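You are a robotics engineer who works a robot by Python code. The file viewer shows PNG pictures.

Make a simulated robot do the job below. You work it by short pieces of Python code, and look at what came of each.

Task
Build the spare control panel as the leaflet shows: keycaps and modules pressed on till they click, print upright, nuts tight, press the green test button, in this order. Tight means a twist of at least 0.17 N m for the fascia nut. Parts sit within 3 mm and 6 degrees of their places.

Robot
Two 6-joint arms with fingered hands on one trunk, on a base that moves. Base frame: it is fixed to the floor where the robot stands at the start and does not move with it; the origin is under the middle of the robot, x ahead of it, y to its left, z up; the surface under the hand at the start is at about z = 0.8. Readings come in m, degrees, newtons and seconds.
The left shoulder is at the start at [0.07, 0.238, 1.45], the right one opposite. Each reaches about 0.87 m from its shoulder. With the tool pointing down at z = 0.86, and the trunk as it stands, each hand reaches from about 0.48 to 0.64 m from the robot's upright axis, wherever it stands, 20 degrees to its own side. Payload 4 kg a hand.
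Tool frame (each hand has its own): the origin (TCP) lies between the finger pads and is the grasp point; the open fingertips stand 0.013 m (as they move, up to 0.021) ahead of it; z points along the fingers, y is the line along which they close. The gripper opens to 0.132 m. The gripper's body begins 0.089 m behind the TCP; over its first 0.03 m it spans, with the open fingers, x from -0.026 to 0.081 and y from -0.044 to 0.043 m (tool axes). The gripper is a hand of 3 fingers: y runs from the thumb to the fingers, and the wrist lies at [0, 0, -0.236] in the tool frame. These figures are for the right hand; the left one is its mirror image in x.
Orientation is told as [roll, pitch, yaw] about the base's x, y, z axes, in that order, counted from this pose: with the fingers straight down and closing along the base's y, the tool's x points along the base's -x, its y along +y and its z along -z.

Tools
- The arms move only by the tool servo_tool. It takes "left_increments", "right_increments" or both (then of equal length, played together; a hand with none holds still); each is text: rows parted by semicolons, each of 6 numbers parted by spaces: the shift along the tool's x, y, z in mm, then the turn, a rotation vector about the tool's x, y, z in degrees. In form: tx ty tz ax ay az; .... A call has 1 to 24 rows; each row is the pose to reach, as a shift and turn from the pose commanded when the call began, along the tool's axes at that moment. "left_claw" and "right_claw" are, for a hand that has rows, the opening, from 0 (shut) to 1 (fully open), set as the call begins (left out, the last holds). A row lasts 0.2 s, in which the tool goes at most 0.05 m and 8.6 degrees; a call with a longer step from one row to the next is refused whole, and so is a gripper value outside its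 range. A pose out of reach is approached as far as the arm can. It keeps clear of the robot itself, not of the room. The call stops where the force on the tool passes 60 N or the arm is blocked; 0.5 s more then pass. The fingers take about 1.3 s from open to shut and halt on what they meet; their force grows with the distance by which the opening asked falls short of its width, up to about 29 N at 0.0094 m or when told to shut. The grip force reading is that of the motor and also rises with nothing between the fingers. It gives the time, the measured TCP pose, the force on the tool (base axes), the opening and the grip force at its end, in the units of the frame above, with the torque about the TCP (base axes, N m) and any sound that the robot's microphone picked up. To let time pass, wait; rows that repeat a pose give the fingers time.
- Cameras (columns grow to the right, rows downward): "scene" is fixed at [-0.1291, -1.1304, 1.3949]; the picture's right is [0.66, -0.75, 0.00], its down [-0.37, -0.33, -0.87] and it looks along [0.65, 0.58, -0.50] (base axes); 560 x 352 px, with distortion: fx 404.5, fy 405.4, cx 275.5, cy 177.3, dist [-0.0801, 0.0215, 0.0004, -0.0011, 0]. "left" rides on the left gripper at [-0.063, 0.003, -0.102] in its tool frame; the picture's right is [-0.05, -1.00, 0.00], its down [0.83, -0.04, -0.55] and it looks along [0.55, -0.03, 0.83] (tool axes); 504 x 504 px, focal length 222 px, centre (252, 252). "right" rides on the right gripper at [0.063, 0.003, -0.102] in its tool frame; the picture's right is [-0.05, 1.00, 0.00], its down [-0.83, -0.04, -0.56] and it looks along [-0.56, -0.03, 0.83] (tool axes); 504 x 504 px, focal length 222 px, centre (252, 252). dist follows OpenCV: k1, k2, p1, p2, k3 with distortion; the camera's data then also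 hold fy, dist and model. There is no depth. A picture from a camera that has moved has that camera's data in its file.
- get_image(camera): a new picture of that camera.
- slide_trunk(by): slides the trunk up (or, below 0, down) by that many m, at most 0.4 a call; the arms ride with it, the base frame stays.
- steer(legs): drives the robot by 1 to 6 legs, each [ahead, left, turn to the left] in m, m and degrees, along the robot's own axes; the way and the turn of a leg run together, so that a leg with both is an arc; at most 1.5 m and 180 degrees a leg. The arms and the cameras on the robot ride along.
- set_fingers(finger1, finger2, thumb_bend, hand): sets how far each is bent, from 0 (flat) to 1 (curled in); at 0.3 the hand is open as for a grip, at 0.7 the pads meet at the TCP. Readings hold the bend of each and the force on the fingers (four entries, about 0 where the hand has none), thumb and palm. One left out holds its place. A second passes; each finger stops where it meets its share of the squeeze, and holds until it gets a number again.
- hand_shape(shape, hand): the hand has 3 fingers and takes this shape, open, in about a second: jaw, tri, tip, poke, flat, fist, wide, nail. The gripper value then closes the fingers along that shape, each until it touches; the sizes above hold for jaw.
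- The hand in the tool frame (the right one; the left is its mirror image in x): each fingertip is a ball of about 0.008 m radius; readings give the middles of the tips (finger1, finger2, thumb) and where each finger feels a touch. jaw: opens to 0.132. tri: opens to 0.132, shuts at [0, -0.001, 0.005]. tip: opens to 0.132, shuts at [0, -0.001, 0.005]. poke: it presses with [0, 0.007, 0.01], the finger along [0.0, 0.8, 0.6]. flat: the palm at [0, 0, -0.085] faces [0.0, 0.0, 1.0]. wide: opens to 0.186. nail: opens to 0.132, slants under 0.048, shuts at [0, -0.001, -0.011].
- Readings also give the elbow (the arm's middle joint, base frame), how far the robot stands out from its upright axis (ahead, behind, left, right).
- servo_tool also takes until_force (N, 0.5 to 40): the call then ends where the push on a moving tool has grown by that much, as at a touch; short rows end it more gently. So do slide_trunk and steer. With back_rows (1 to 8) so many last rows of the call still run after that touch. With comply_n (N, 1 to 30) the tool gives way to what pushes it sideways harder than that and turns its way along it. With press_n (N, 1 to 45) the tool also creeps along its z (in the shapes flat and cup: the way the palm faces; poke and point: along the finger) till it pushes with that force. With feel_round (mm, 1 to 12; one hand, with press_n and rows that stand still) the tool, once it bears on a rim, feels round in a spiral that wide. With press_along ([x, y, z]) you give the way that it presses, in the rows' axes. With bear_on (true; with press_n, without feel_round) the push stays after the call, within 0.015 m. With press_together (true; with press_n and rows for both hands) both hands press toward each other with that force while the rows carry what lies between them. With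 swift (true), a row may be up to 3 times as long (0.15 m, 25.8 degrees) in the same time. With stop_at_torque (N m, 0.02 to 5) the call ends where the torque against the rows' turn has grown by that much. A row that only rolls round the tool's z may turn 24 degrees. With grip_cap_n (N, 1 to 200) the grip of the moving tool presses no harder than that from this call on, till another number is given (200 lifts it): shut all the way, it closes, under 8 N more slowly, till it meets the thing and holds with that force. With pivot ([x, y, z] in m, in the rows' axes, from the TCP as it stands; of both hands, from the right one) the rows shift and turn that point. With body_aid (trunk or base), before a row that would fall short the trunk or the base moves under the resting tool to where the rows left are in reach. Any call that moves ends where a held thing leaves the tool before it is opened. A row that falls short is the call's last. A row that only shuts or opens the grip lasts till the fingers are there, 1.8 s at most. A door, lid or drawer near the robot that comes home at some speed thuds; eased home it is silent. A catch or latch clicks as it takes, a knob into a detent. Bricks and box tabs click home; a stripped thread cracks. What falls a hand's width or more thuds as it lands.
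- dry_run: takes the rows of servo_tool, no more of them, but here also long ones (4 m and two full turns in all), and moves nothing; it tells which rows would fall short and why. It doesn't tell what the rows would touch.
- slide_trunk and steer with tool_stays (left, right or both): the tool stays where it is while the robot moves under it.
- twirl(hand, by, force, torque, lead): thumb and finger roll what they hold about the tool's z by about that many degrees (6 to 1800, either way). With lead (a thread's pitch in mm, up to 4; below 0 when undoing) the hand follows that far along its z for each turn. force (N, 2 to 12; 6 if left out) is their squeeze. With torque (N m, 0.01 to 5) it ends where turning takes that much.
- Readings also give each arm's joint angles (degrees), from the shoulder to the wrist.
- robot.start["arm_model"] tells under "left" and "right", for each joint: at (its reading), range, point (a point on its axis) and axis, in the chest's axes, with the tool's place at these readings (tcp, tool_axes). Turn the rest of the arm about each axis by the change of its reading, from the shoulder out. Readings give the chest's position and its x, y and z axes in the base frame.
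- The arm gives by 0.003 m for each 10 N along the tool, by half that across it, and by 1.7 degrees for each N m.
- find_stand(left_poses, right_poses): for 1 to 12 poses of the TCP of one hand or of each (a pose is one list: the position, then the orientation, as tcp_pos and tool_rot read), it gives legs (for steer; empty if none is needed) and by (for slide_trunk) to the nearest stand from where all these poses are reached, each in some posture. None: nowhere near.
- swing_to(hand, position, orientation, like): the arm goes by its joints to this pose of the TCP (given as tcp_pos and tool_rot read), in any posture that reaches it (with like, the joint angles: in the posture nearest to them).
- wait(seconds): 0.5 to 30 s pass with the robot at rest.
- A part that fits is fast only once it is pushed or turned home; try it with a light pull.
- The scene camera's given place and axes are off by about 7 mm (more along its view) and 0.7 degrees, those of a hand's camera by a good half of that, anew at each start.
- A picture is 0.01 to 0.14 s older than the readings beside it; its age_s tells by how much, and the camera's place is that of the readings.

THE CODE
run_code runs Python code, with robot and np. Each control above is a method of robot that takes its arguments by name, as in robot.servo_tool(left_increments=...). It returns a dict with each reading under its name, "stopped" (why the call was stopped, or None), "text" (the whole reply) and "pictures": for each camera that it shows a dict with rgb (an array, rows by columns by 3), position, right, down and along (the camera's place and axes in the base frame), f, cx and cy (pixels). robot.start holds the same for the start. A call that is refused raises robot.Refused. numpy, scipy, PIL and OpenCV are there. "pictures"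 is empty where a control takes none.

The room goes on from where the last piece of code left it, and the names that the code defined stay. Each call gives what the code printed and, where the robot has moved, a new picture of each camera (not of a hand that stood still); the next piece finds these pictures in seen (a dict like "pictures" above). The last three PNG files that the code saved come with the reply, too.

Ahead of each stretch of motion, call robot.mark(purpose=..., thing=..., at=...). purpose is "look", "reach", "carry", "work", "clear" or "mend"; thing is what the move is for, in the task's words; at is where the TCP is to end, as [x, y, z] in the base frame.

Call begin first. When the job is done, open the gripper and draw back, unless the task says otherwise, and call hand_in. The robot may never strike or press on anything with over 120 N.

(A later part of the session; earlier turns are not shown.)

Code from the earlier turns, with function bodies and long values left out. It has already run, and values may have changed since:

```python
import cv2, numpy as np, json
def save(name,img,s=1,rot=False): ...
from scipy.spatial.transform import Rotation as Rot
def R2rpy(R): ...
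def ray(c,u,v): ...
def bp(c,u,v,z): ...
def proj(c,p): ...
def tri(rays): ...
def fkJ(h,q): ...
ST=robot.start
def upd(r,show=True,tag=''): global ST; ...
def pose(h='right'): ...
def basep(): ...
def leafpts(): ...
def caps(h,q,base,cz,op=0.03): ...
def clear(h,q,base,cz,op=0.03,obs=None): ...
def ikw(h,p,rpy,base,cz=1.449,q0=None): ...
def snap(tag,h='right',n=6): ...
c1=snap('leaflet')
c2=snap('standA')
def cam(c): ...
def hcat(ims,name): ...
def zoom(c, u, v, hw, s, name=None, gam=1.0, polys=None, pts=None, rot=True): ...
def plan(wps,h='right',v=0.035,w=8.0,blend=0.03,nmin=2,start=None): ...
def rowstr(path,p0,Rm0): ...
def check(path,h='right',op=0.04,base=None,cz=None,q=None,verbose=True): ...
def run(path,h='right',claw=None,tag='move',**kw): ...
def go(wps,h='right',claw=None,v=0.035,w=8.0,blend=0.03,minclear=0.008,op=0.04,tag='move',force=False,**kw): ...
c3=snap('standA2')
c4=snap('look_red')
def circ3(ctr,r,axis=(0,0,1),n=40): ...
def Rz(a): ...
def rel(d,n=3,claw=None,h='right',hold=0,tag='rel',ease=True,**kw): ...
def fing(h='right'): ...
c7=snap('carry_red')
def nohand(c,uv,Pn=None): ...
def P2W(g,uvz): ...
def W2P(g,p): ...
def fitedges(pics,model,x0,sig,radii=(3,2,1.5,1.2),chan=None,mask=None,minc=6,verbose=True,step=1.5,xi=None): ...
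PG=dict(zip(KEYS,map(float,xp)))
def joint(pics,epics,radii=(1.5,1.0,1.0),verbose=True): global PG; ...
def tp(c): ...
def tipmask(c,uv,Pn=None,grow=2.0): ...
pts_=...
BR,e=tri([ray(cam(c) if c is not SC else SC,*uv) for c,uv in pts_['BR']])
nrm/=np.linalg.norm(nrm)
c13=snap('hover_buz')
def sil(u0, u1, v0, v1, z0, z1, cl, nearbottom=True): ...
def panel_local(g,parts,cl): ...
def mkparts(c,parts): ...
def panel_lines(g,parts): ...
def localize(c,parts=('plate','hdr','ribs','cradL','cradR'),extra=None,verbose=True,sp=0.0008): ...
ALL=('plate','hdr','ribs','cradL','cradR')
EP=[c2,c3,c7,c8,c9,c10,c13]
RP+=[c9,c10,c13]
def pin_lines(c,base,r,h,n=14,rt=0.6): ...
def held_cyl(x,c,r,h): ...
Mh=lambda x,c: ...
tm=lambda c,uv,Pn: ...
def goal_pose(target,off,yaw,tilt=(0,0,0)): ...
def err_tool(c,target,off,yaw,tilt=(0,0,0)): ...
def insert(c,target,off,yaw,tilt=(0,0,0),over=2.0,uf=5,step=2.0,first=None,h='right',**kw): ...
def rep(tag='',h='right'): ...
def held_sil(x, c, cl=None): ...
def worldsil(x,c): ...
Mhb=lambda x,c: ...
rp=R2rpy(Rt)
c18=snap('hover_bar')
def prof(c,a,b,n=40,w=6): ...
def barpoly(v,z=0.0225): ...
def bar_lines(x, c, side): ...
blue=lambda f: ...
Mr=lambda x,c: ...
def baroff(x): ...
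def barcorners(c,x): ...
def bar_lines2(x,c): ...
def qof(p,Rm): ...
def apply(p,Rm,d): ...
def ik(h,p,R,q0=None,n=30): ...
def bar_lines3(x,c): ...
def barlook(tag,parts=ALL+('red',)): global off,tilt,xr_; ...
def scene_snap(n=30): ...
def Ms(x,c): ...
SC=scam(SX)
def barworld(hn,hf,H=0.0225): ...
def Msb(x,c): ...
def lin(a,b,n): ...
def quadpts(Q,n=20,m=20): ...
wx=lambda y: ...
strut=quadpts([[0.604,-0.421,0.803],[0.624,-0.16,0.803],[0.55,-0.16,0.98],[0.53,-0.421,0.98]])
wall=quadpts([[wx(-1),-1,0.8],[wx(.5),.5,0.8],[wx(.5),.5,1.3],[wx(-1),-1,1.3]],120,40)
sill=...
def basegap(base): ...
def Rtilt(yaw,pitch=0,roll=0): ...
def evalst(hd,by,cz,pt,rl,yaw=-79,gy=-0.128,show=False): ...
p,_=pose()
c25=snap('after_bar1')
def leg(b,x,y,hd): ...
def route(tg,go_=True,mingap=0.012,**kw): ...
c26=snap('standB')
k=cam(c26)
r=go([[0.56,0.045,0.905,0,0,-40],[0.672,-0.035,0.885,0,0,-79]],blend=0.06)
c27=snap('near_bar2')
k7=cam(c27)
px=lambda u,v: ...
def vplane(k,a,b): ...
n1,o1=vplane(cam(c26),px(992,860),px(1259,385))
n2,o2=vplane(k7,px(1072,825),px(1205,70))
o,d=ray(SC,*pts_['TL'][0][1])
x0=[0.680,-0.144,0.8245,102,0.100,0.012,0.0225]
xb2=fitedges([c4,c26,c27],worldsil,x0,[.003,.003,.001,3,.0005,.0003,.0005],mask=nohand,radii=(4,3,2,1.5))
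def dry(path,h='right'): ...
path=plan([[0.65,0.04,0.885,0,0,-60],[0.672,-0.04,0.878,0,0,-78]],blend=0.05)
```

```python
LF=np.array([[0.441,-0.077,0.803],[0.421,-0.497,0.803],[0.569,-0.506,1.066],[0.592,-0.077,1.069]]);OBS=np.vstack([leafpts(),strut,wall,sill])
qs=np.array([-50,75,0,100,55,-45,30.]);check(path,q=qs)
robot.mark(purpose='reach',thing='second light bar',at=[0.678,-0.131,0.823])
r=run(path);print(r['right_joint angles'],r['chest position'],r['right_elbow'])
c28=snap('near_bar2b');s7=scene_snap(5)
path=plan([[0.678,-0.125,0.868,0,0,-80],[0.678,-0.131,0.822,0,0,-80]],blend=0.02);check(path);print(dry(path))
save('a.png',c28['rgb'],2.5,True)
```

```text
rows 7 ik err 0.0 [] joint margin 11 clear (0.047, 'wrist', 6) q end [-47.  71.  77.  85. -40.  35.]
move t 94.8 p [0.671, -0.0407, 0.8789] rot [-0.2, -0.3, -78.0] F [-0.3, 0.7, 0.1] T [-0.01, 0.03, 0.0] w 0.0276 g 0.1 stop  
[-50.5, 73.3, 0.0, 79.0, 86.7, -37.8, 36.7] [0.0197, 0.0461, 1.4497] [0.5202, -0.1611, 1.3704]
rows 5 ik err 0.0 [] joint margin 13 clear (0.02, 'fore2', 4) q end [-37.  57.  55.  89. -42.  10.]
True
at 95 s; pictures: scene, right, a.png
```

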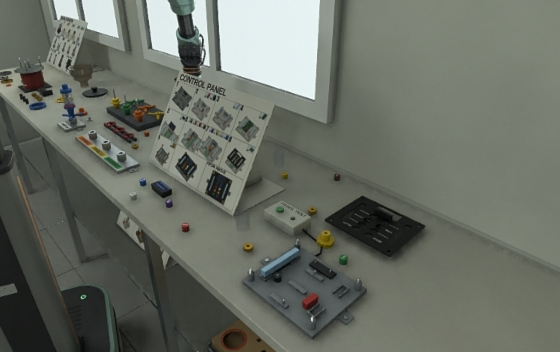

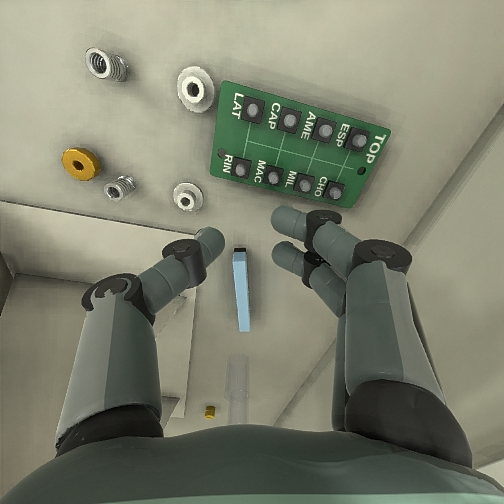

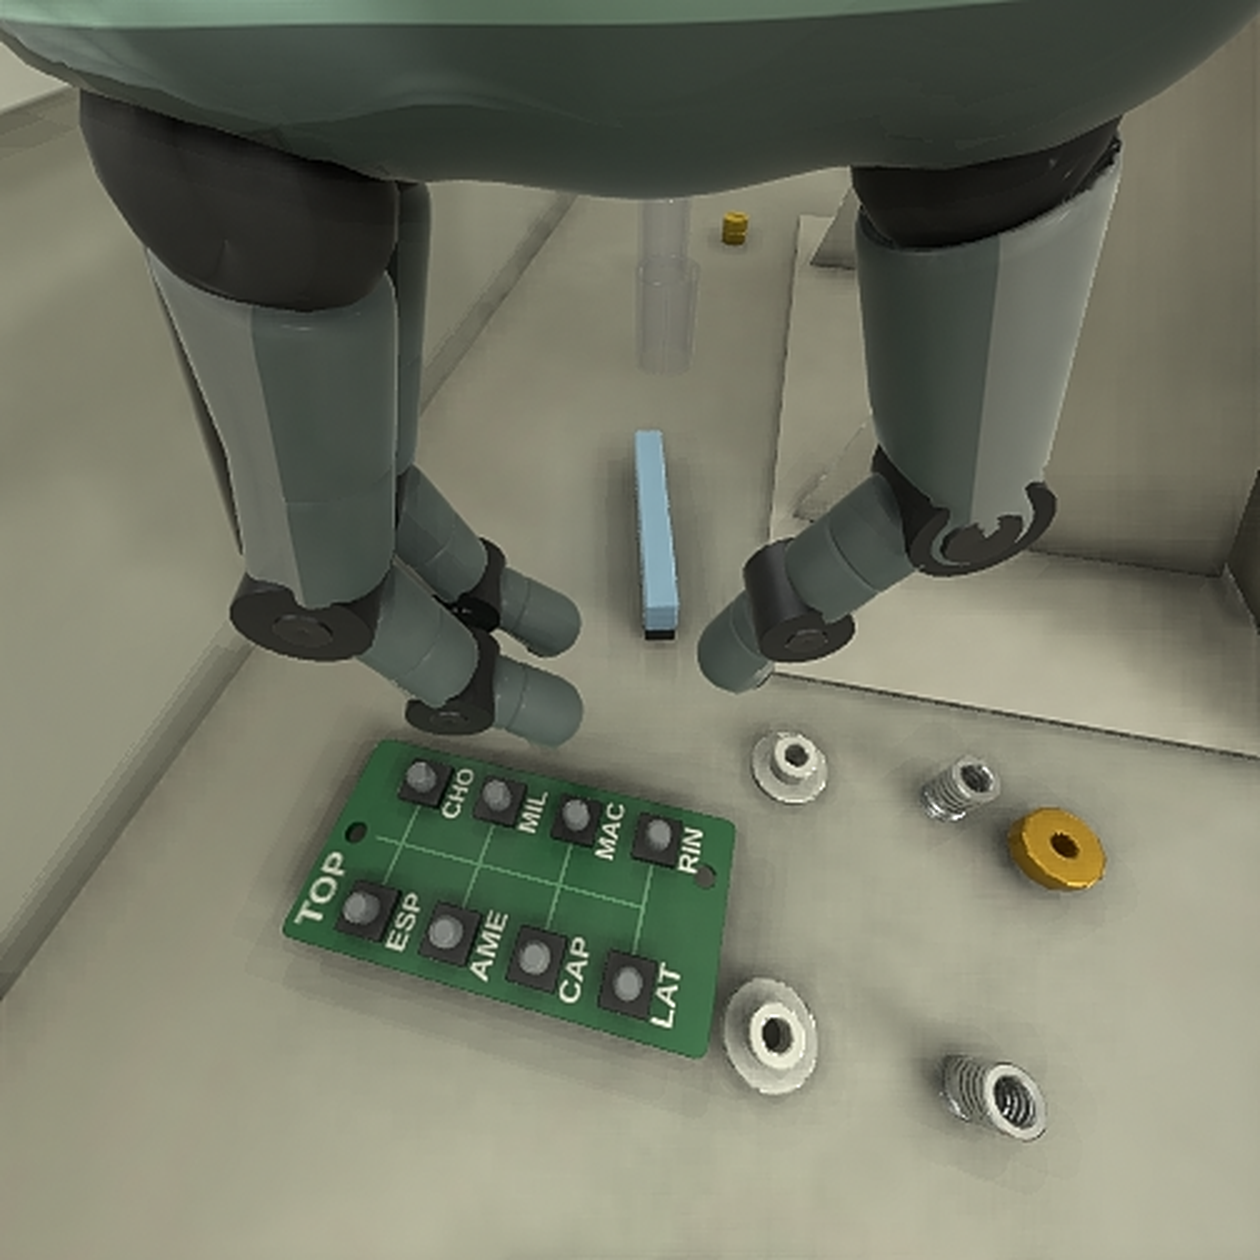

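```python
def go(wps,h='right',claw=None,v=0.035,w=8.0,blend=0.03,minclear=0.008,op=0.04,tag='move',hold=0,force=False,**kw):
    path=plan(wps,h,v,w,blend);e,c,_=check(path,h,op)
    if not force and (e>8 or c<minclear or not dry(path,h)): raise RuntimeError('path check failed')
    if hold: path=np.vstack([path]+[path[-1:]]*hold)
    return run(path,h,claw,tag,**kw)
gp=np.array(xb2[:2])+0.012*np.array([np.cos(np.radians(100)),np.sin(np.radians(100))])
r=go([[gp[0],gp[1]+0.005,0.872,0,0,-80],[gp[0],gp[1],0.850,0,0,-80]],v=0.025,blend=0.02,hold=1);print(r['right_joint angles'],r['right_elbow'])
c29=snap('over_bar2');s7=scene_snap(10)
xb=xb2.copy();xb1=fitedges([c29],worldsil,xb2,[.003,.003,.0003,2,.0002,.0003,.0002],mask=nohand)
p,Rm=tp(c29);print('in tool',Rm.T@(xb1[:3]-p),R2rpy(Rm))
zoom(c29,252,240,(90,100),3.5,'a.png',polys=worldsil(xb1,c29))
zoom(s7,205,65,(55,55),7,'b.png',rot=False,polys=[np.vstack([LF,LF[:1]])])
```

```text
rows 6 ik err 0.0 [] joint margin 9 clear (0.035, 't', 5) q end [-48.  64.  63.  97. -38.  14.]
move t 96.5 p [0.6779, -0.1305, 0.8501] rot [0.3, 0.3, -80.4] F [0.8, 0.2, -1.1] T [-0.03, 0.02, -0.02] w 0.0276 g 0.0 stop  
[-50.2, 65.1, 0.0, 65.1, 98.0, -35.5, 15.2] [0.4919, -0.1825, 1.3422]
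fit [  0.6792  -0.1438   0.8243 100.5985   0.1002   0.012    0.0226] sd [0.     0.0001 0.0002 0.0633 0.0002 0.0001 0.0002] n 141 med 0.13 inl 0.99
in tool [-0.0135 -0.0011  0.0257] [  0.3   0.3 -80.4]
at 96 s; pictures: scene, right, a.png, b.png
```

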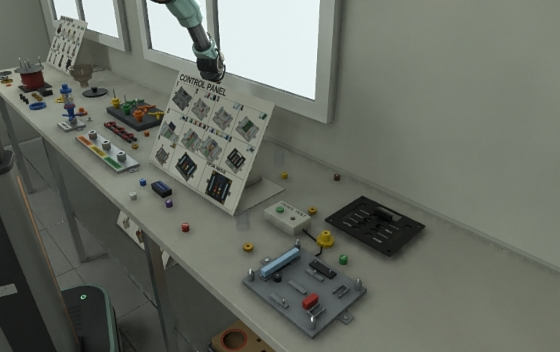

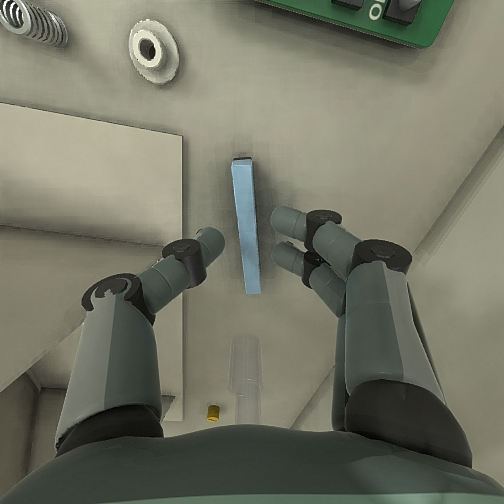

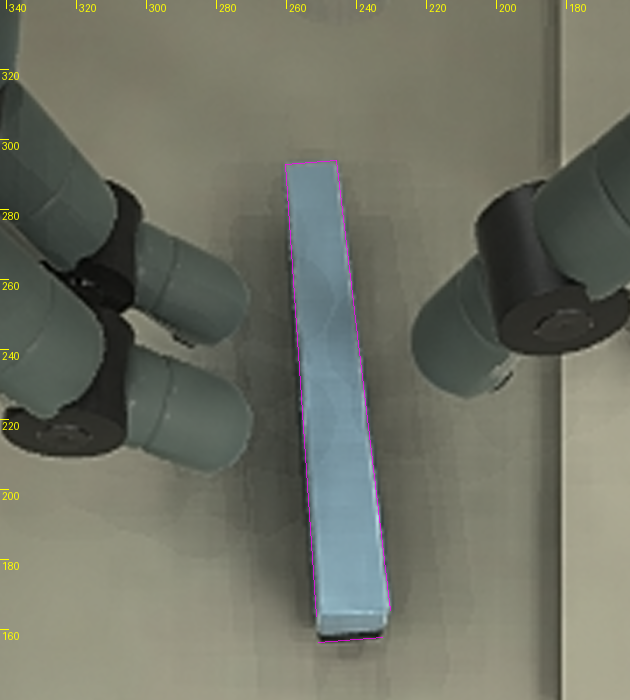

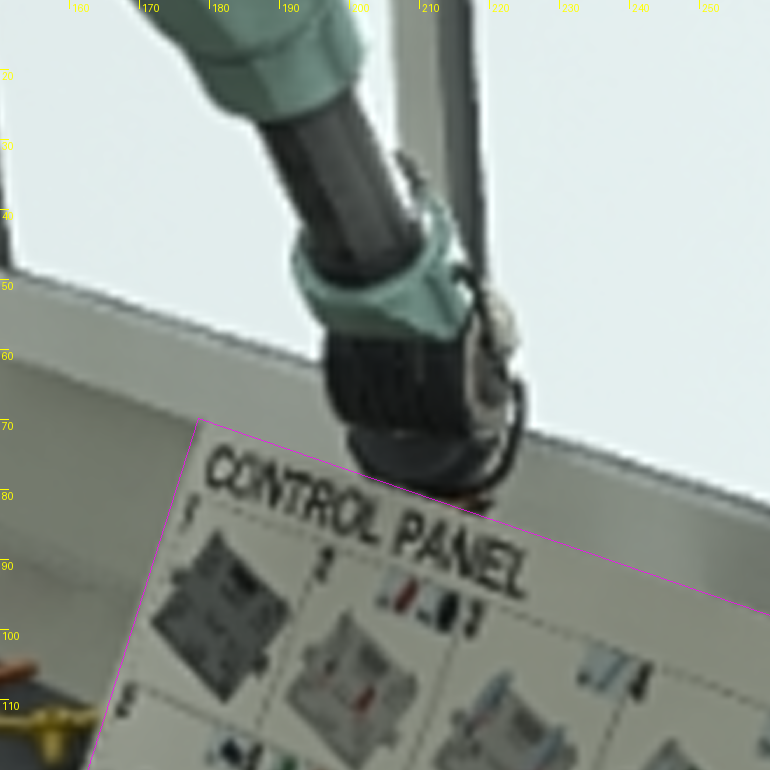

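```python
r=rel([-1.0,-0.5,27.7,0,0,-1.6],n=4,until_force=4)
r=rel([0,0,0],n=1,claw=0.03,tag='close');fing()
c30=snap('grip_bar2')
xr_=fitedges([c30],bar_lines2,[-0.0125,-0.0007,-0.0025,2,0,0.7,0.0161,0.006],[.003,.002,.0008,5,0.5,3,.0005,.0001],mask=tipmask,step=0.7,chan=blue,radii=(4,3,2,1.5,1,1))
zoom(c30,250,245,(50,95),4.5,'a.png',polys=bar_lines2(xr_,c30))
p,_=pose();path=plan([[p[0],p[1]+0.003,0.866,0,0,-79],[0.672,-0.03,0.882,0,0,-79],[0.655,0.06,0.888,0,0,-79]],blend=0.03);check(path);print(dry(path))
```

```text
rel t 98.1 p [0.6775, -0.1321, 0.8213] rot [-0.1, 0.2, -78.6] F [-0.1, 0.7, 0.4] T [-0.01, -0.03, 0.01] w 0.0276 g 0.0 stop  
close t 99.4 p [0.6775, -0.1324, 0.8214] rot [-0.1, 0.2, -78.6] F [0.0, 0.0, 0.2] T [0.04, 0.01, 0.01] w 0.0105 g 20.8 stop  {'right_mean force': [-0.04, 0.11, -0.18], 'right_touch': [[0.011, 0.0049, 0.005], [-0.0121, 0.0062, 0.0035], [0.0, -0.0061, 0.0032]]}
tips [[0.012, 0.0116, 0.0058], [-0.0119, 0.0117, 0.0045], [0.0, -0.0118, 0.0033]] bend [0.68, 0.68, 0.67] ff [7.7, 6.6, 0.1, 0.1, 14.5, 0.0]
fit [-0.0122 -0.0001 -0.003   1.6622 -0.3971 -2.0003  0.0162  0.0059] sd [0.0001 0.     0.0004 0.3017 0.3595 0.0469 0.0004 0.    ] n 197 med 0.07 inl 1.0
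rows 8 ik err 0.0 [] joint margin 12 clear (0.031, 't', 0) q end [-29.  61.  83.  65. -58.  48.]
True
at 99 s; pictures: scene, right, a.png
```

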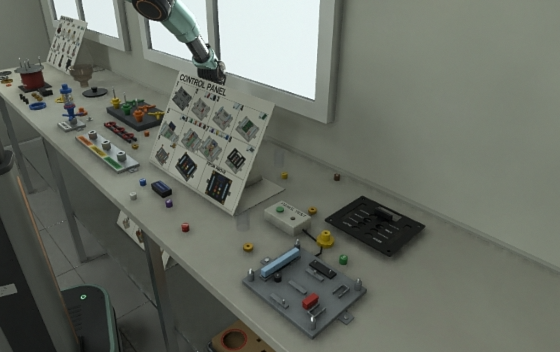

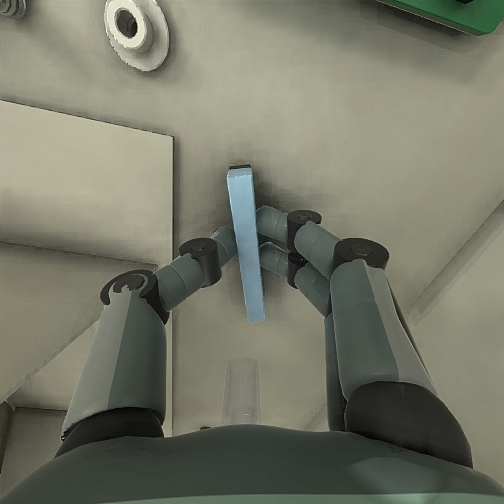

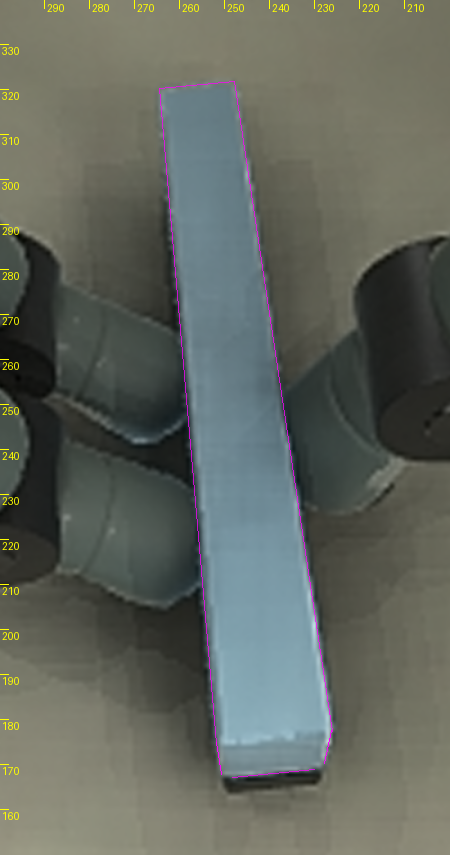

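```python
print('tube1',tri([ray(cam(c2),504-685/3-.5,504-915/3-.5),ray(cam(c7),504-452/3-.5,504-1375/3-.5)]))
def cylpts(x,y,r,z0,z1): return np.array([[x+r*np.cos(a),y+r*np.sin(a),z] for a in np.linspace(0,6.28,10) for z in np.linspace(z0,z1,6)])
OBS=np.vstack([leafpts(),strut,wall,sill,cylpts(0.403,-0.55,0.016,0.8,0.865),cylpts(0.70,-0.405,0.016,0.8,0.865),cylpts(0.70,-0.265,0.016,0.8,0.865),cylpts(0.39,0.42,0.03,0.8,0.97),cylpts(0.60,0.21,0.025,0.8,0.92),cylpts(0.60,0.31,0.025,0.8,0.92),cylpts(0.61,0.41,0.025,0.8,0.92)])
HELD=[([0.038,0,0.008],[-0.062,0,0.008],0.013)]
_caps=caps
def caps(h,q,base,cz,op=0.03):
    d=_caps(h,q,base,cz,op)
    if h=='right' and HELD:
        pe,Re,_,_=fkJ(h,q);Rb=Rz(base[2]);o=np.array([base[0],base[1],cz])
        for i,(a,b,r) in enumerate(HELD): d['held%d'%i]=(Rb@(pe+Re@np.array(a))+o,Rb@(pe+Re@np.array(b))+o,r)
    return d
def carry_pose(target,rp,stand):
    # the pose, at the present stand, that becomes (target, rp) after driving to `stand`
    b,_=basep();d=Rz(b[2]-stand[2])[:2,:2]@(np.array(target[:2])-np.array(stand[:2]));return [b[0]+d[0],b[1]+d[1],target[2],rp[0],rp[1],rp[2]+b[2]-stand[2]]
standP=(-0.045,-0.66,28)
seat=P2W(PG,[0,-PG['cv'],0])[0];yaw=PG['yaw']-180;off=baroff(xr_);tilt=tuple(xr_[3:6])
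t,Rt=goal_pose(seat,off,yaw,tilt);print(t,R2rpy(Rt))
for z in (0.905,0.83): print(ikw('right',[t[0],t[1],z],Rt,standP,1.45))
cp=carry_pose([t[0],t[1],0.905],[0,0,-186],standP);print(cp)
robot.mark(purpose='carry',thing='second light bar',at=[round(float(x),3) for x in t])
r=go([[p[0],p[1]+0.003,0.866,0,0,-79],[0.672,-0.03,0.882,0,0,-79],[0.645,0.07,0.895,0,0,-85],cp],blend=0.04);fing()
route([(-0.04,-0.10,30),standP],go_=False)
```

```text
tube1 (array([ 0.3901, -0.5592,  0.9043]), [0.3, 0.3])
[ 0.3526 -0.847   0.8328] [  1.655    0.426  173.6679]
(array([-29.3621,  31.8223,   0.    , 117.1028,  26.1017, -85.3706, 138.4309]), np.float64(1.3404787567526829e-05))
(array([-25.585 ,  22.3028,   0.    , 102.2729,  19.0775, -76.6671, 129.485 ]), np.float64(0.004674125648124136))
[np.float64(0.4427175622231066), np.float64(0.14150315241196895), 0.905, 0, 0, np.float64(-148.2)]
rows 16 ik err 0.0 [] joint margin 12 clear (0.032, 't', 0) q end [-30.  34. 117.  29. -83. 139.]
move t 103.7 p [0.4453, 0.1414, 0.9049] rot [0.1, 0.0, -148.0] F [-0.6, -0.6, -0.1] T [-0.03, 0.03, 0.03] w 0.01 g 18.5 stop  {'right_touch': [[0.0104, 0.005, 0.0046], [-0.0123, 0.006, 0.0039], [-0.0002, -0.0063, 0.0029]]}
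tips [[0.012, 0.0116, 0.0058], [-0.012, 0.013, 0.0057], [0.0, -0.0118, 0.0033]] bend [0.69, 0.68, 0.67] ff [8.9, 7.8, 0.0, 0.1, 16.7, 0.0]
legs [[-0.1468, -0.0568, -35.8], [-0.2759, -0.4874, -2.0]] gap 0.006 (np.float64(0.011), 'held0') (np.float64(0.111), 't') hand ends [ 0.354  -0.8471]
at 104 s; pictures: scene, right
```

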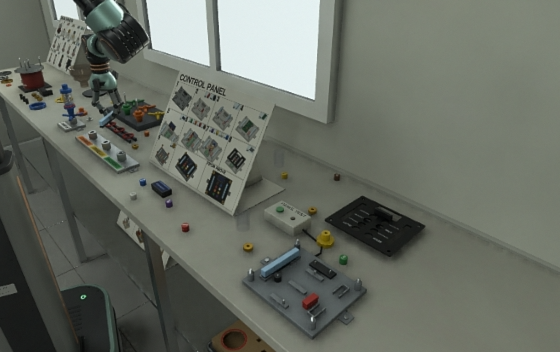

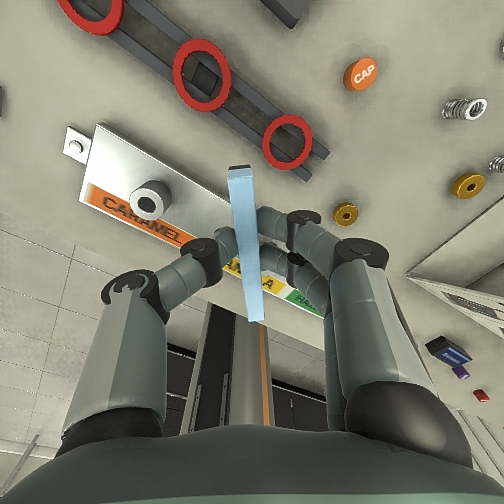

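```python
ims=[]
for c in (c1,c2,c3,c7,c18):
    u,v=proj(cam(c),[0.398,-0.553,0.84])[0];k=cam(c)
    ims.append(zoom(c,u,v,60 if c in (c7,c18) else 36,3 if c in (c7,c18) else 5,polys=[circ3([0.4005,-0.5525,0.802],0.015),circ3([0.4005,-0.5525,0.857],0.015)]))
hcat(ims,'a.png')
print(tri([ray(cam(c2),504-685/3-.5,504-915/3-.5),ray(cam(c3),281,213),ray(cam(c1),133,208)]))
```

```text
Traceback (most recent call last):
  File "code72", line 5, in <module>
    ims.append(zoom(c,u,v,60 if c in (c7,c18) else 36,3 if c in (c7,c18) else 5,polys=[circ3([0.4005,-0.5525,0.802],0.015),circ3([0.4005,-0.5525,0.857],0.015)]))
                                ^^^^^^^^^^^^^
ValueError: The truth value of an array with more than one element is ambiguous. Use a.any() or a.all()
at 104 s; pictures: none, as the robot has not moved
```

```python
ims=[]
for c,hw,s in ((c1,36,4.3),(c2,36,4.3),(c3,36,4.3),(c7,65,2.4),(c18,50,3.1)):
    u,v=proj(cam(c),[0.398,-0.553,0.84])[0]
    ims.append(zoom(c,u,v,hw,s,polys=[circ3([0.4005,-0.5525,0.802],0.015),circ3([0.4005,-0.5525,0.857],0.015)]))
hcat(ims,'a.png')
print(tri([ray(cam(c2),504-685/3-.5,504-915/3-.5),ray(cam(c3),281,213),ray(cam(c1),133,208)]))
```

```text
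(array([ 0.4033, -0.5448,  0.8494]), [2.0, 0.9, 1.2])
at 104 s; pictures: a.png
```

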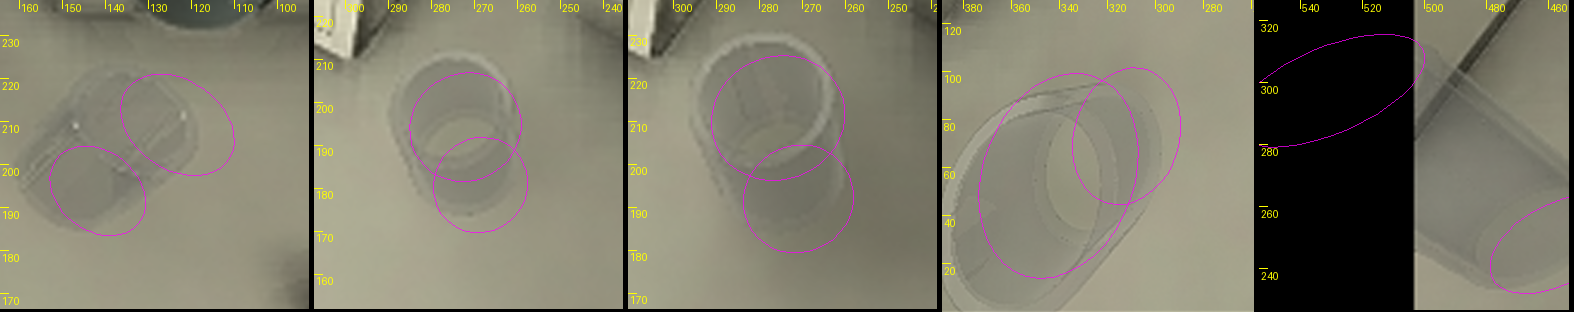

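```python
OBS=np.vstack([leafpts(),strut,wall,sill,cylpts(0.404,-0.546,0.016,0.8,0.854),cylpts(0.70,-0.405,0.016,0.8,0.854),cylpts(0.70,-0.265,0.016,0.8,0.854),cylpts(0.39,0.42,0.03,0.8,0.97),cylpts(0.60,0.21,0.025,0.8,0.92),cylpts(0.60,0.31,0.025,0.8,0.92),cylpts(0.61,0.41,0.025,0.8,0.92)])
r=route([(-0.07,-0.08,32),standP])
ALLR=('plate','hdr','ribs','cradR','red')
t,Rt=goal_pose(seat+[0,0,0.011],off,yaw,tilt);rp=R2rpy(Rt);rp[2]-=360
r=go([[*t,*rp]],v=0.025,hold=1)
def barlook(tag,parts=ALLR,pp=0.5):
    global xr_,off,tilt
    c=snap(tag);c['held']=[(220,160),(258,160),(270,325),(240,325)];localize(c,parts)
    xr_=fitedges([c],bar_lines2,[xr_[0],xr_[1],-0.003,xr_[3],xr_[4],xr_[5],0.0162,0.0059],[.002,.002,.0005,5,pp,3,.0002,.0001],mask=tipmask,step=0.7,chan=blue,radii=(4,3,2,1.5,1,1));barcorners(c,xr_)
    off=baroff(xr_);tilt=tuple(xr_[3:6]);return c
c31=barlook('hover_bar2');print(err_tool(c31,seat+[0,0,0.011],off,yaw,tilt).round(2))
zoom(c31,290,230,(150,115),4.3,'a.png',polys=bar_lines2(xr_,c31)+panel_lines(PG,c31['parts']))
```

```text
legs [[-0.1522, -0.0179, -33.8], [-0.2684, -0.5149, -4.0]] gap 0.006 (np.float64(0.028), 'held0') (np.float64(0.132), 't') hand ends [ 0.354  -0.8471]
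Traceback (most recent call last):
  File "code74", line 3, in <module>
    r=route([(-0.07,-0.08,32),standP])
  File "code65", line 24, in route
    if gap<mingap or cl[0]<0.02 or clL[0]<0.02: raise RuntimeError('route check failed')
                                                ^^^^^^^^^^^^^^^^^^^^^^^^^^^^^^^^^^^^^^^^
RuntimeError: route check failed
at 104 s; pictures: none, as the robot has not moved
```

```python
def basegap(base):
    C=np.array([[0.25,0.12],[0.25,0],[0.25,-0.12],[0.235,0.2],[0.235,-0.2],[-0.24,0.2],[-0.24,-0.2],[0,0.215],[0,-0.215],[0.12,-0.21],[-0.12,-0.21],[0.18,-0.205]])@Rz(base[2])[:2,:2].T+np.array(base[:2])
    lim=0.296+0.075*(C[:,1]+0.28);legz=(np.abs(C[:,1]+0.28)<0.1)|(np.abs(C[:,1]-0.65)<0.1)
    return (lim+np.where(legz,0,0.013)-C[:,0]).min()
standP=(-0.05,-0.66,28)
r=route([(-0.055,-0.09,31),standP])
ALLR=('plate','hdr','ribs','cradR','red')
t,Rt=goal_pose(seat+[0,0,0.011],off,yaw,tilt);rp=R2rpy(Rt);rp[2]-=360
r=go([[*t,*rp]],v=0.025,hold=1)
def barlook(tag,parts=ALLR,pp=0.5):
    global xr_,off,tilt
    c=snap(tag);c['held']=[(220,160),(258,160),(270,325),(240,325)];localize(c,parts)
    xr_=fitedges([c],bar_lines2,[xr_[0],xr_[1],-0.003,xr_[3],xr_[4],xr_[5],0.0162,0.0059],[.002,.002,.0005,5,pp,3,.0002,.0001],mask=tipmask,step=0.7,chan=blue,radii=(4,3,2,1.5,1,1));barcorners(c,xr_)
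    off=baroff(xr_);tilt=tuple(xr_[3:6]);return c
c31=barlook('hover_bar2');print(err_tool(c31,seat+[0,0,0.011],off,yaw,tilt).round(2))
zoom(c31,200,230,(150,115),4.3,'a.png',polys=bar_lines2(xr_,c31)+panel_lines(PG,c31['parts']))
```

```text
legs [[-0.1497, -0.0374, -34.8], [-0.2764, -0.4986, -3.0]] gap 0.024 (np.float64(0.019), 'held0') (np.float64(0.121), 't') hand ends [ 0.349  -0.8471]
Traceback (most recent call last):
  File "code75", line 7, in <module>
    r=route([(-0.055,-0.09,31),standP])
  File "code65", line 24, in route
    if gap<mingap or cl[0]<0.02 or clL[0]<0.02: raise RuntimeError('route check failed')
                                                ^^^^^^^^^^^^^^^^^^^^^^^^^^^^^^^^^^^^^^^^
RuntimeError: route check failed
at 104 s; pictures: none, as the robot has not moved
```

```python
r=route([(-0.07,-0.08,31),standP])
ALLR=('plate','hdr','ribs','cradR','red')
t,Rt=goal_pose(seat+[0,0,0.011],off,yaw,tilt);rp=R2rpy(Rt);rp[2]-=360
r=go([[*t,*rp]],v=0.025,hold=1)
def barlook(tag,parts=ALLR,pp=0.5):
    global xr_,off,tilt
    c=snap(tag);c['held']=[(220,160),(258,160),(270,325),(240,325)];localize(c,parts)
    xr_=fitedges([c],bar_lines2,[xr_[0],xr_[1],-0.003,xr_[3],xr_[4],xr_[5],0.0162,0.0059],[.002,.002,.0005,5,pp,3,.0002,.0001],mask=tipmask,step=0.7,chan=blue,radii=(4,3,2,1.5,1,1));barcorners(c,xr_)
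    off=baroff(xr_);tilt=tuple(xr_[3:6]);return c
c31=barlook('hover_bar2');print(err_tool(c31,seat+[0,0,0.011],off,yaw,tilt).round(2))
zoom(c31,200,230,(150,115),4.3,'a.png',polys=bar_lines2(xr_,c31)+panel_lines(PG,c31['parts']))
```

```text
legs [[-0.1522, -0.0192, -34.8], [-0.2682, -0.5147, -3.0]] gap 0.024 (np.float64(0.027), 'held0') (np.float64(0.129), 't') hand ends [ 0.349  -0.8471]
drive t 108.6 p [0.3478, -0.8563, 0.9031] rot [-0.1, 0.2, 173.6] F [-0.2, -1.0, -0.7] T [0.04, 0.0, -0.01] w 0.01 g 18.7 stop  {'right_touch': [[0.0107, 0.0045, 0.0042], [-0.011, 0.006, 0.0037], [-0.0006, -0.0063, 0.0031]]}
base [-0.0509, -0.6651, 27.4] [-0.0458, -0.6694, 1.4499] [-30.6, 33.2, 0.0, 117.7, 28.1, -83.3, 138.6]
rows 4 ik err 0.0 [] joint margin 30 clear (0.245, 't', 3) q end [-24.  22. 104.  19. -80. 129.]
move t 110.7 p [0.3534, -0.8456, 0.846] rot [1.7, 0.5, 173.8] F [0.5, 0.7, -0.1] T [0.01, -0.02, 0.01] w 0.0101 g 18.7 stop  {'right_touch': [[0.0108, 0.005, 0.0049], [-0.0121, 0.006, 0.0042], [0.0004, -0.0054, 0.0026]]}
loc dp [-0.32  0.96 -0.9 ] [ 0.04  0.09 -0.08] n 366 med 0.38
fit [-0.0123  0.0001 -0.0028  2.6791  0.0935 -1.9403  0.0161  0.006 ] sd [0.0001 0.     0.0003 0.2947 0.3227 0.046  0.0002 0.    ] n 196 med 0.09 inl 1.0
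[array([ 50.4, -57.2,  12.6]), array([-49.6, -57.2,  11.8])]
[array([ 50.4, -69.2,  12.4]), array([-49.6, -69.2,  11.6])]
[-0.15  2.24  1.24 -1.01 -0.46 -0.02]
at 111 s; pictures: scene, right, left, a.png
```

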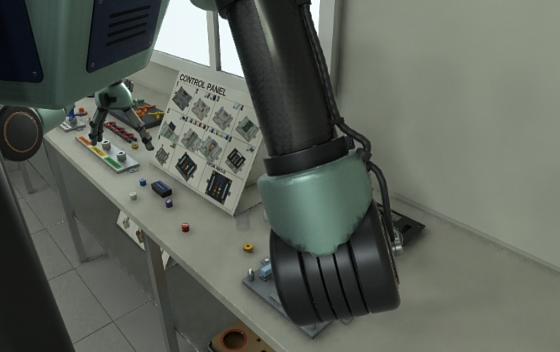

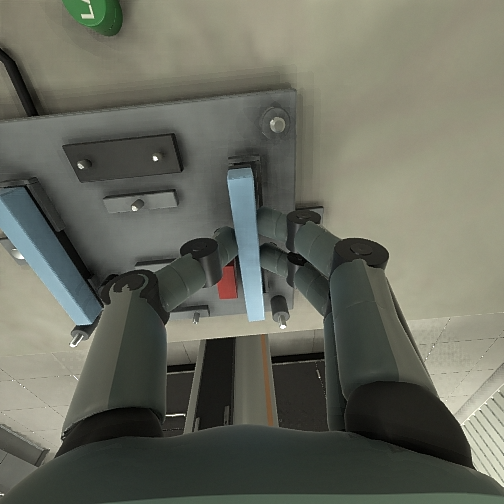

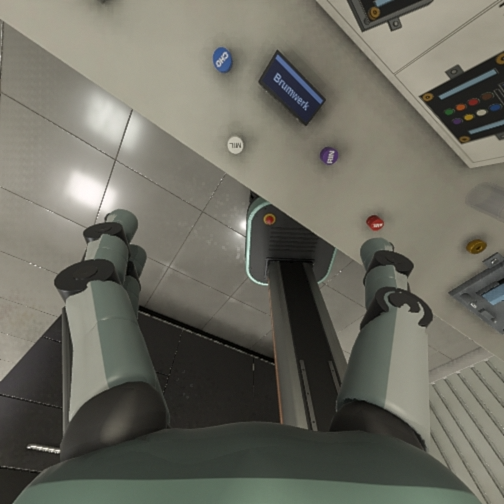

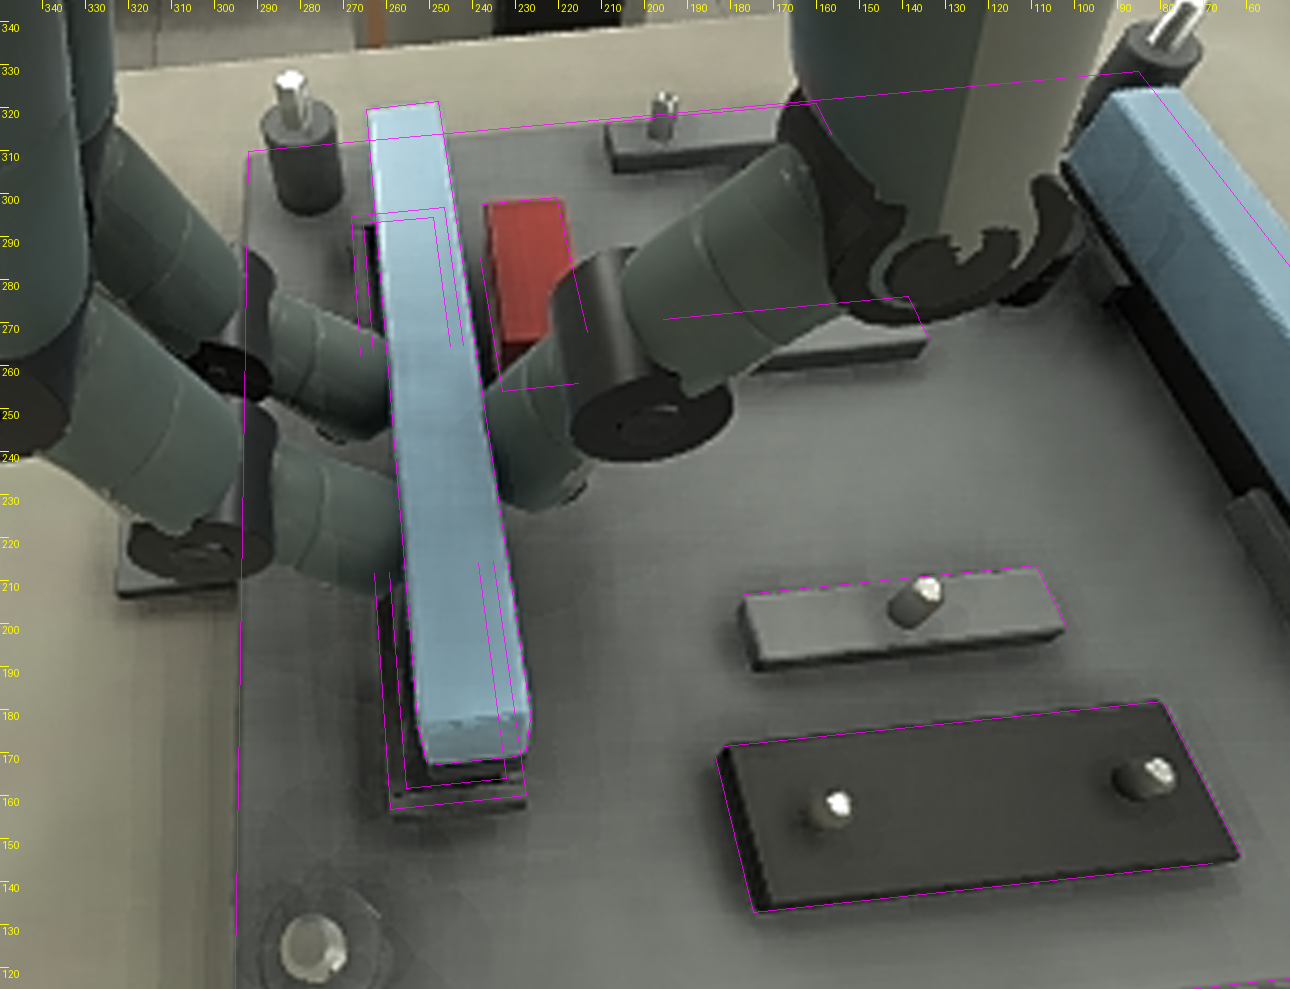

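```python
OCC={'barL':(-0.05,0.051,0.0595,0.072,0,0.023),'red':(-0.0455,-0.0145,-0.051,-0.0375,0,0.0147),'buz':(-0.0375,-0.0222,0.0363,0.0517,0,0.0135),'barR':(-0.05,0.051,-0.072,-0.0595,0,0.023),'pcb':(-0.076,0.041,-0.030,0.030,0.004,0.016),'disp':(0.043,0.074,-0.031,0.031,0.005,0.024)}
for i,(a,b_) in enumerate([(1,1),(1,-1),(-1,1),(-1,-1)]): OCC['post%d'%i]=(a*0.067-0.006,a*0.067+0.006,b_*0.082-0.006,b_*0.082+0.006,0,0.03)
_nohand=nohand
def nohand(c,uv,Pn=None):
    ok=_nohand(c,uv)
    if Pn is not None and 'occ' in c:
        o=W2P(PG,cam(c)['position'])[0];Q=W2P(PG,Pn);d=Q-o
        for k in c['occ']:
            b=np.array(OCC[k] if isinstance(k,str) else k).reshape(3,2)+[[-0.0007,0.0007]]
            inside=((Q>b[:,0]-0.0008)&(Q<b[:,1]+0.0008)).all(1)
            with np.errstate(divide='ignore',invalid='ignore'): t1=(b[:,0]-o)/d;t2=(b[:,1]-o)/d
            tn=np.minimum(t1,t2).max(1);tf=np.maximum(t1,t2).min(1)
            hit=(tn<tf)&(tn<0.985)&(tf>0)
            ok&=~(hit&~(inside&(isinstance(k,str) and k in c['parts'])))
    return ok
POSTS=['post%d'%i for i in range(4)]
PG.update(c1b=0.0512,bu=0.0008,bv=0.0658,bl=0.0498,bw=0.0059,bz=0.0228,bf=0.0068);KEYS=list(PG)
_pl=panel_local
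def panel_local(g,parts,cl):
    Ls=_pl(g,[p for p in parts if not p.startswith('crad')],cl)
    for sv in (-1,1):
        if ('barL' if sv>0 else 'barR') in parts:
            Ls+=sil(g['bu']-g['bl'],g['bu']+g['bl'],sv*g['bv']-g['bw'],sv*g['bv']+g['bw'],g['bf'],g['bz'],cl)
        if ('cradL' if sv>0 else 'cradR') not in parts: continue
        for su in (-1,1):
            for w in (0,g['cw']):
                a=g['ci']+w;e=su*((g['c1'] if su<0 else g['c1b'])+w);z=g['zc'];v=sv*g['cv']
                Ls+=[np.array([[su*g['c0'],v-a,z],[e,v-a,z]]),np.array([[su*g['c0'],v+a,z],[e,v+a,z]]),np.array([[e,v-a,z],[e,v+a,z]])]
    return Ls
for c in EP: c['occ']=POSTS+(['red'] if c is c13 else [])
for c in (c18,c25,c31):
    c['occ']=POSTS+['red','buz']+(['barL'] if c is not c18 else [])
    c['parts']=mkparts(c,ALL+('red',) if c is c18 else ALLR+('barL',));RP.append(c);EP.append(c)
for c in EP: c['parts']=mkparts(c,tuple(c['parts']))
joint(RP,EP,radii=(2.5,2,1.5,1.2))
zoom(c31,200,230,(150,115),4.3,'a.png',polys=panel_lines(PG,c31['parts']))
```

```text
cal [ 1.48  1.81 -3.92] [0.17 0.18 0.32] [-0.4   0.09  0.35] [0.04 0.04 0.05] tips [-0.1 -1.1  0.4  0.2 -0.7  0.4 -0.2  0.8  0.3 -1.5]
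{'cx': 345.29, 'cy': -780.21, 'yaw': -4.33, 'zp': 812.85, 'hu': 81.13, 'hv': 96.25, 'uh': 58.71, 'hhu': 9.64, 'hhv': 29.84, 'zh': 5.5, 'r1': 33.36, 'r2': -17.66, 'r3': -68.69, 'rhu': 4.69, 'rhv': 21.64, 'zr': 5.89, 'cv': 66.01, 'ci': 6.61, 'cw': 2.28, 'c0': 20.0, 'c1': 50.17, 'zc': 7.13, 'th': 1.92, 'mu': -29.48, 'mv': -44.18, 'mhu': 15.69, 'mhv': 6.68, 'mz': 14.85, 'c1b': 50.98, 'bu': 0.38, 'bv': 65.91, 'bl': 49.97, 'bw': 5.88, 'bz': 23.95, 'bf': 8.67}
  start [ 0.32 -0.13 -0.01] [-0.01 -0.03  0.05]
  leaflet [-0.39  0.53 -0.44] [0.1  0.07 0.04]
  standA [0.05 0.63 0.16] [0.05 0.01 0.02]
  standA2 [-0.28 -0.6  -0.54] [ 0.03  0.02 -0.1 ]
  look_red [0.04 0.35 0.1 ] [ 0.02  0.   -0.02]
  over_red [-0.27  0.17 -0.16] [ 0.    0.01 -0.01]
  carry_red [0.18 0.05 0.14] [-0.04 -0.02 -0.08]
  panel1 [-0.13 -0.4   0.13] [ 0.02  0.06 -0.04]
  hover_red [-0.38 -0.29 -0.48] [-0.03 -0.03  0.03]
  touch_red [ 0.41 -0.4   0.86] [ 0.06 -0.11 -0.07]
  hover_buz [ 0.23 -0.4   0.76] [-0.07  0.06  0.02]
  hover_bar [-0.46 -0.43  0.41] [-0.12  0.01  0.1 ]
  after_bar1 [ 0.81  0.57 -0.07] [-0.05 -0.05  0.01]
  hover_bar2 [-0.11  0.4  -0.84] [-0.03  0.03 -0.06]
{'nutA': [0.3546, -0.6168, 0.8132], 'nutB': [0.5704, -0.6347, 0.8124], 'buz': [0.5519, -0.575, 0.8152], 'btn': [0.4893, -0.5948, 0.8373], 'led': [0.4858, -0.6367, 0.8302], 'PAN': [0.5113, -0.5832, 0.8318], 'TEST': [0.5094, -0.6368, 0.8309], 'capR': [0.3059, -0.4479, 0.8169], 'capP': [0.3429, -0.3315, 0.8168], 'capG': [0.4611, -0.7939, 0.8175], 'capW': [0.2977, -0.2292, 0.8169], 'capB': [0.3573, -0.1792, 0.8167], 'disp': [0.3722, -0.2543, 0.8192], 'tabL': [0.3531, -0.6714, 0.8073], 'ytop': [0.4918, -0.7314, 0.832], 'capY': [0.6581, -0.4603, 0.8157], 'capBr': [0.7499, -0.5788, 0.8167]}
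at 111 s; pictures: a.png
```

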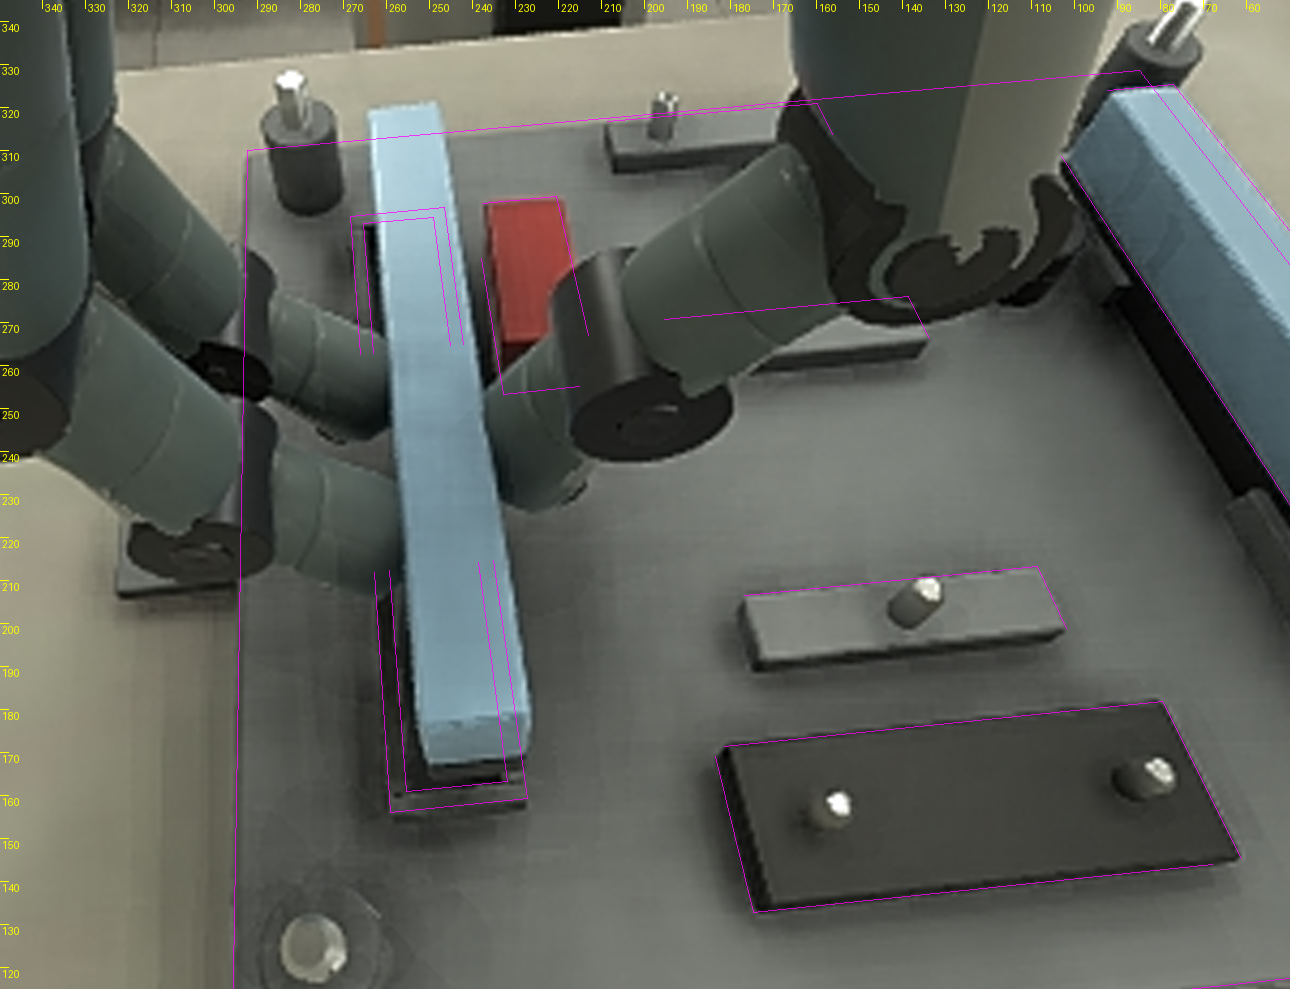

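```python
ZT=PG['zp']-0.012
def baroff(x): return x[:3]+Rot.from_rotvec(x[3:6],degrees=True).apply([0,0,0.0238])
def barcorners(c,x):
    p,Rm=tp(c);Rl=Rot.from_rotvec(x[3:6],degrees=True).as_matrix()
    print([[ (W2P(PG,p+Rm@(x[:3]+Rl@[e*0.05,s*0.006,0.0238]))[0]*1000).round(1).tolist() for e in (1,-1)] for s in (-1,1)])
def barlook(tag,parts=ALLR+('barL',),pp=0.5):
    global xr_,off,tilt
    c=snap(tag);c['held']=[(220,160),(258,160),(270,325),(240,325)];c['occ']=POSTS+['red','buz','barL'];localize(c,parts)
    xr_=fitedges([c],bar_lines2,[xr_[0],xr_[1],-0.003,xr_[3],xr_[4],xr_[5],0.016,0.0059],[.002,.002,.0005,5,pp,3,.0002,.0001],mask=tipmask,step=0.7,chan=blue,radii=(4,3,2,1.5,1,1));barcorners(c,xr_)
    off=baroff(xr_);tilt=tuple(xr_[3:6]);return c
c31=barlook('hover_bar2b');seat=P2W(PG,[0.0005,-0.0659,0])[0];yaw=PG['yaw']-180
robot.mark(purpose='work',thing='second light bar',at=[0.353,-0.847,0.834])
r=rel(err_tool(c31,seat+[0,0,0.0085],off,yaw,tilt),n=1,hold=2,ease=False)
c32=barlook('hb');e=err_tool(c32,seat+[0,0,0.0085],off,yaw,tilt);print(e.round(2))
if np.abs(e[:2]).max()<0.9:
    r=insert(c32,seat,off,yaw,tilt,over=4,uf=5,step=1.2)
    c33=barlook('tb',pp=3)
    zoom(c33,248,240,(50,95),4.5,'a.png',polys=barpoly(-PG['cv'],0.024))
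```

```text
loc dp [-0.14  0.39 -0.89] [-0.    0.02 -0.07] n 476 med 0.21
fit [-0.0124  0.0001 -0.0029  2.7632  0.3405 -1.9305  0.0159  0.006 ] sd [0.0001 0.     0.0003 0.2965 0.3208 0.0453 0.0002 0.    ] n 196 med 0.08 inl 1.0
[[[50.8, -57.4, 12.1], [-49.2, -57.4, 10.7]], [[50.8, -69.4, 11.8], [-49.2, -69.4, 10.4]]]
rel t 111.3 p [0.354, -0.8475, 0.8404] rot [2.7, -0.6, 173.7] F [-0.7, 0.4, -0.1] T [-0.01, -0.01, 0.0] w 0.0101 g 19.3 stop  {'right_mean force': [0.06, -0.2, -0.19], 'right_touch': [[0.0113, 0.0056, 0.0043], [-0.0123, 0.0067, 0.0045], [0.0, -0.0063, 0.0029]]}
loc dp [-0.15 -0.76  0.45] [-0.06  0.08  0.12] n 451 med 0.22
fit [-0.0123  0.0002 -0.003   2.8506  0.5187 -1.8706  0.0159  0.006 ] sd [0.0001 0.     0.0003 0.2969 0.3215 0.0457 0.0002 0.    ] n 199 med 0.09 inl 1.0
[[[51.3, -60.8, 7.2], [-48.7, -60.8, 7.6]], [[51.3, -72.8, 7.2], [-48.7, -72.8, 7.6]]]
[-0.89 -0.83 -1.17 -0.1   0.2   0.04]
height 7.4 first row [-0.88 -0.88 -0.08 -0.1   0.2   0.04]
insert t 113.1 p [0.352, -0.8462, 0.8404] rot [2.9, -0.3, 173.7] F [0.7, -0.2, 1.6] T [0.0, -0.02, 0.01] w 0.0099 g 19.7 stop stopped in row 6 (right hand): the force on the tool changed by as much as  {'right_touch': [[0.0111, 0.0046, 0.0045], [-0.0118, 0.0068, 0.0048], [0.0005, -0.0074, 0.0042]]}
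tips [[0.012, 0.0098, 0.0049], [-0.0124, 0.0106, 0.0038], [0.0, -0.0118, 0.0033]] bend [0.69, 0.68, 0.67] ff [8.6, 7.9, 0.0, 0.1, 16.5, 0.1]
loc dp [ 0.84 -0.74 -0.47] [-0.05  0.01  0.1 ] n 466 med 0.23
fit [-0.0123 -0.0002 -0.0033  2.6338  0.4095 -1.7363  0.0159  0.0059] sd [0.0001 0.     0.0004 0.297  0.4117 0.0459 0.0002 0.    ] n 197 med 0.08 inl 1.0
[[[50.3, -59.5, 6.7], [-49.7, -59.3, 6.6]], [[50.3, -71.5, 6.7], [-49.7, -71.3, 6.7]]]
at 113 s; pictures: scene, right, a.png
```

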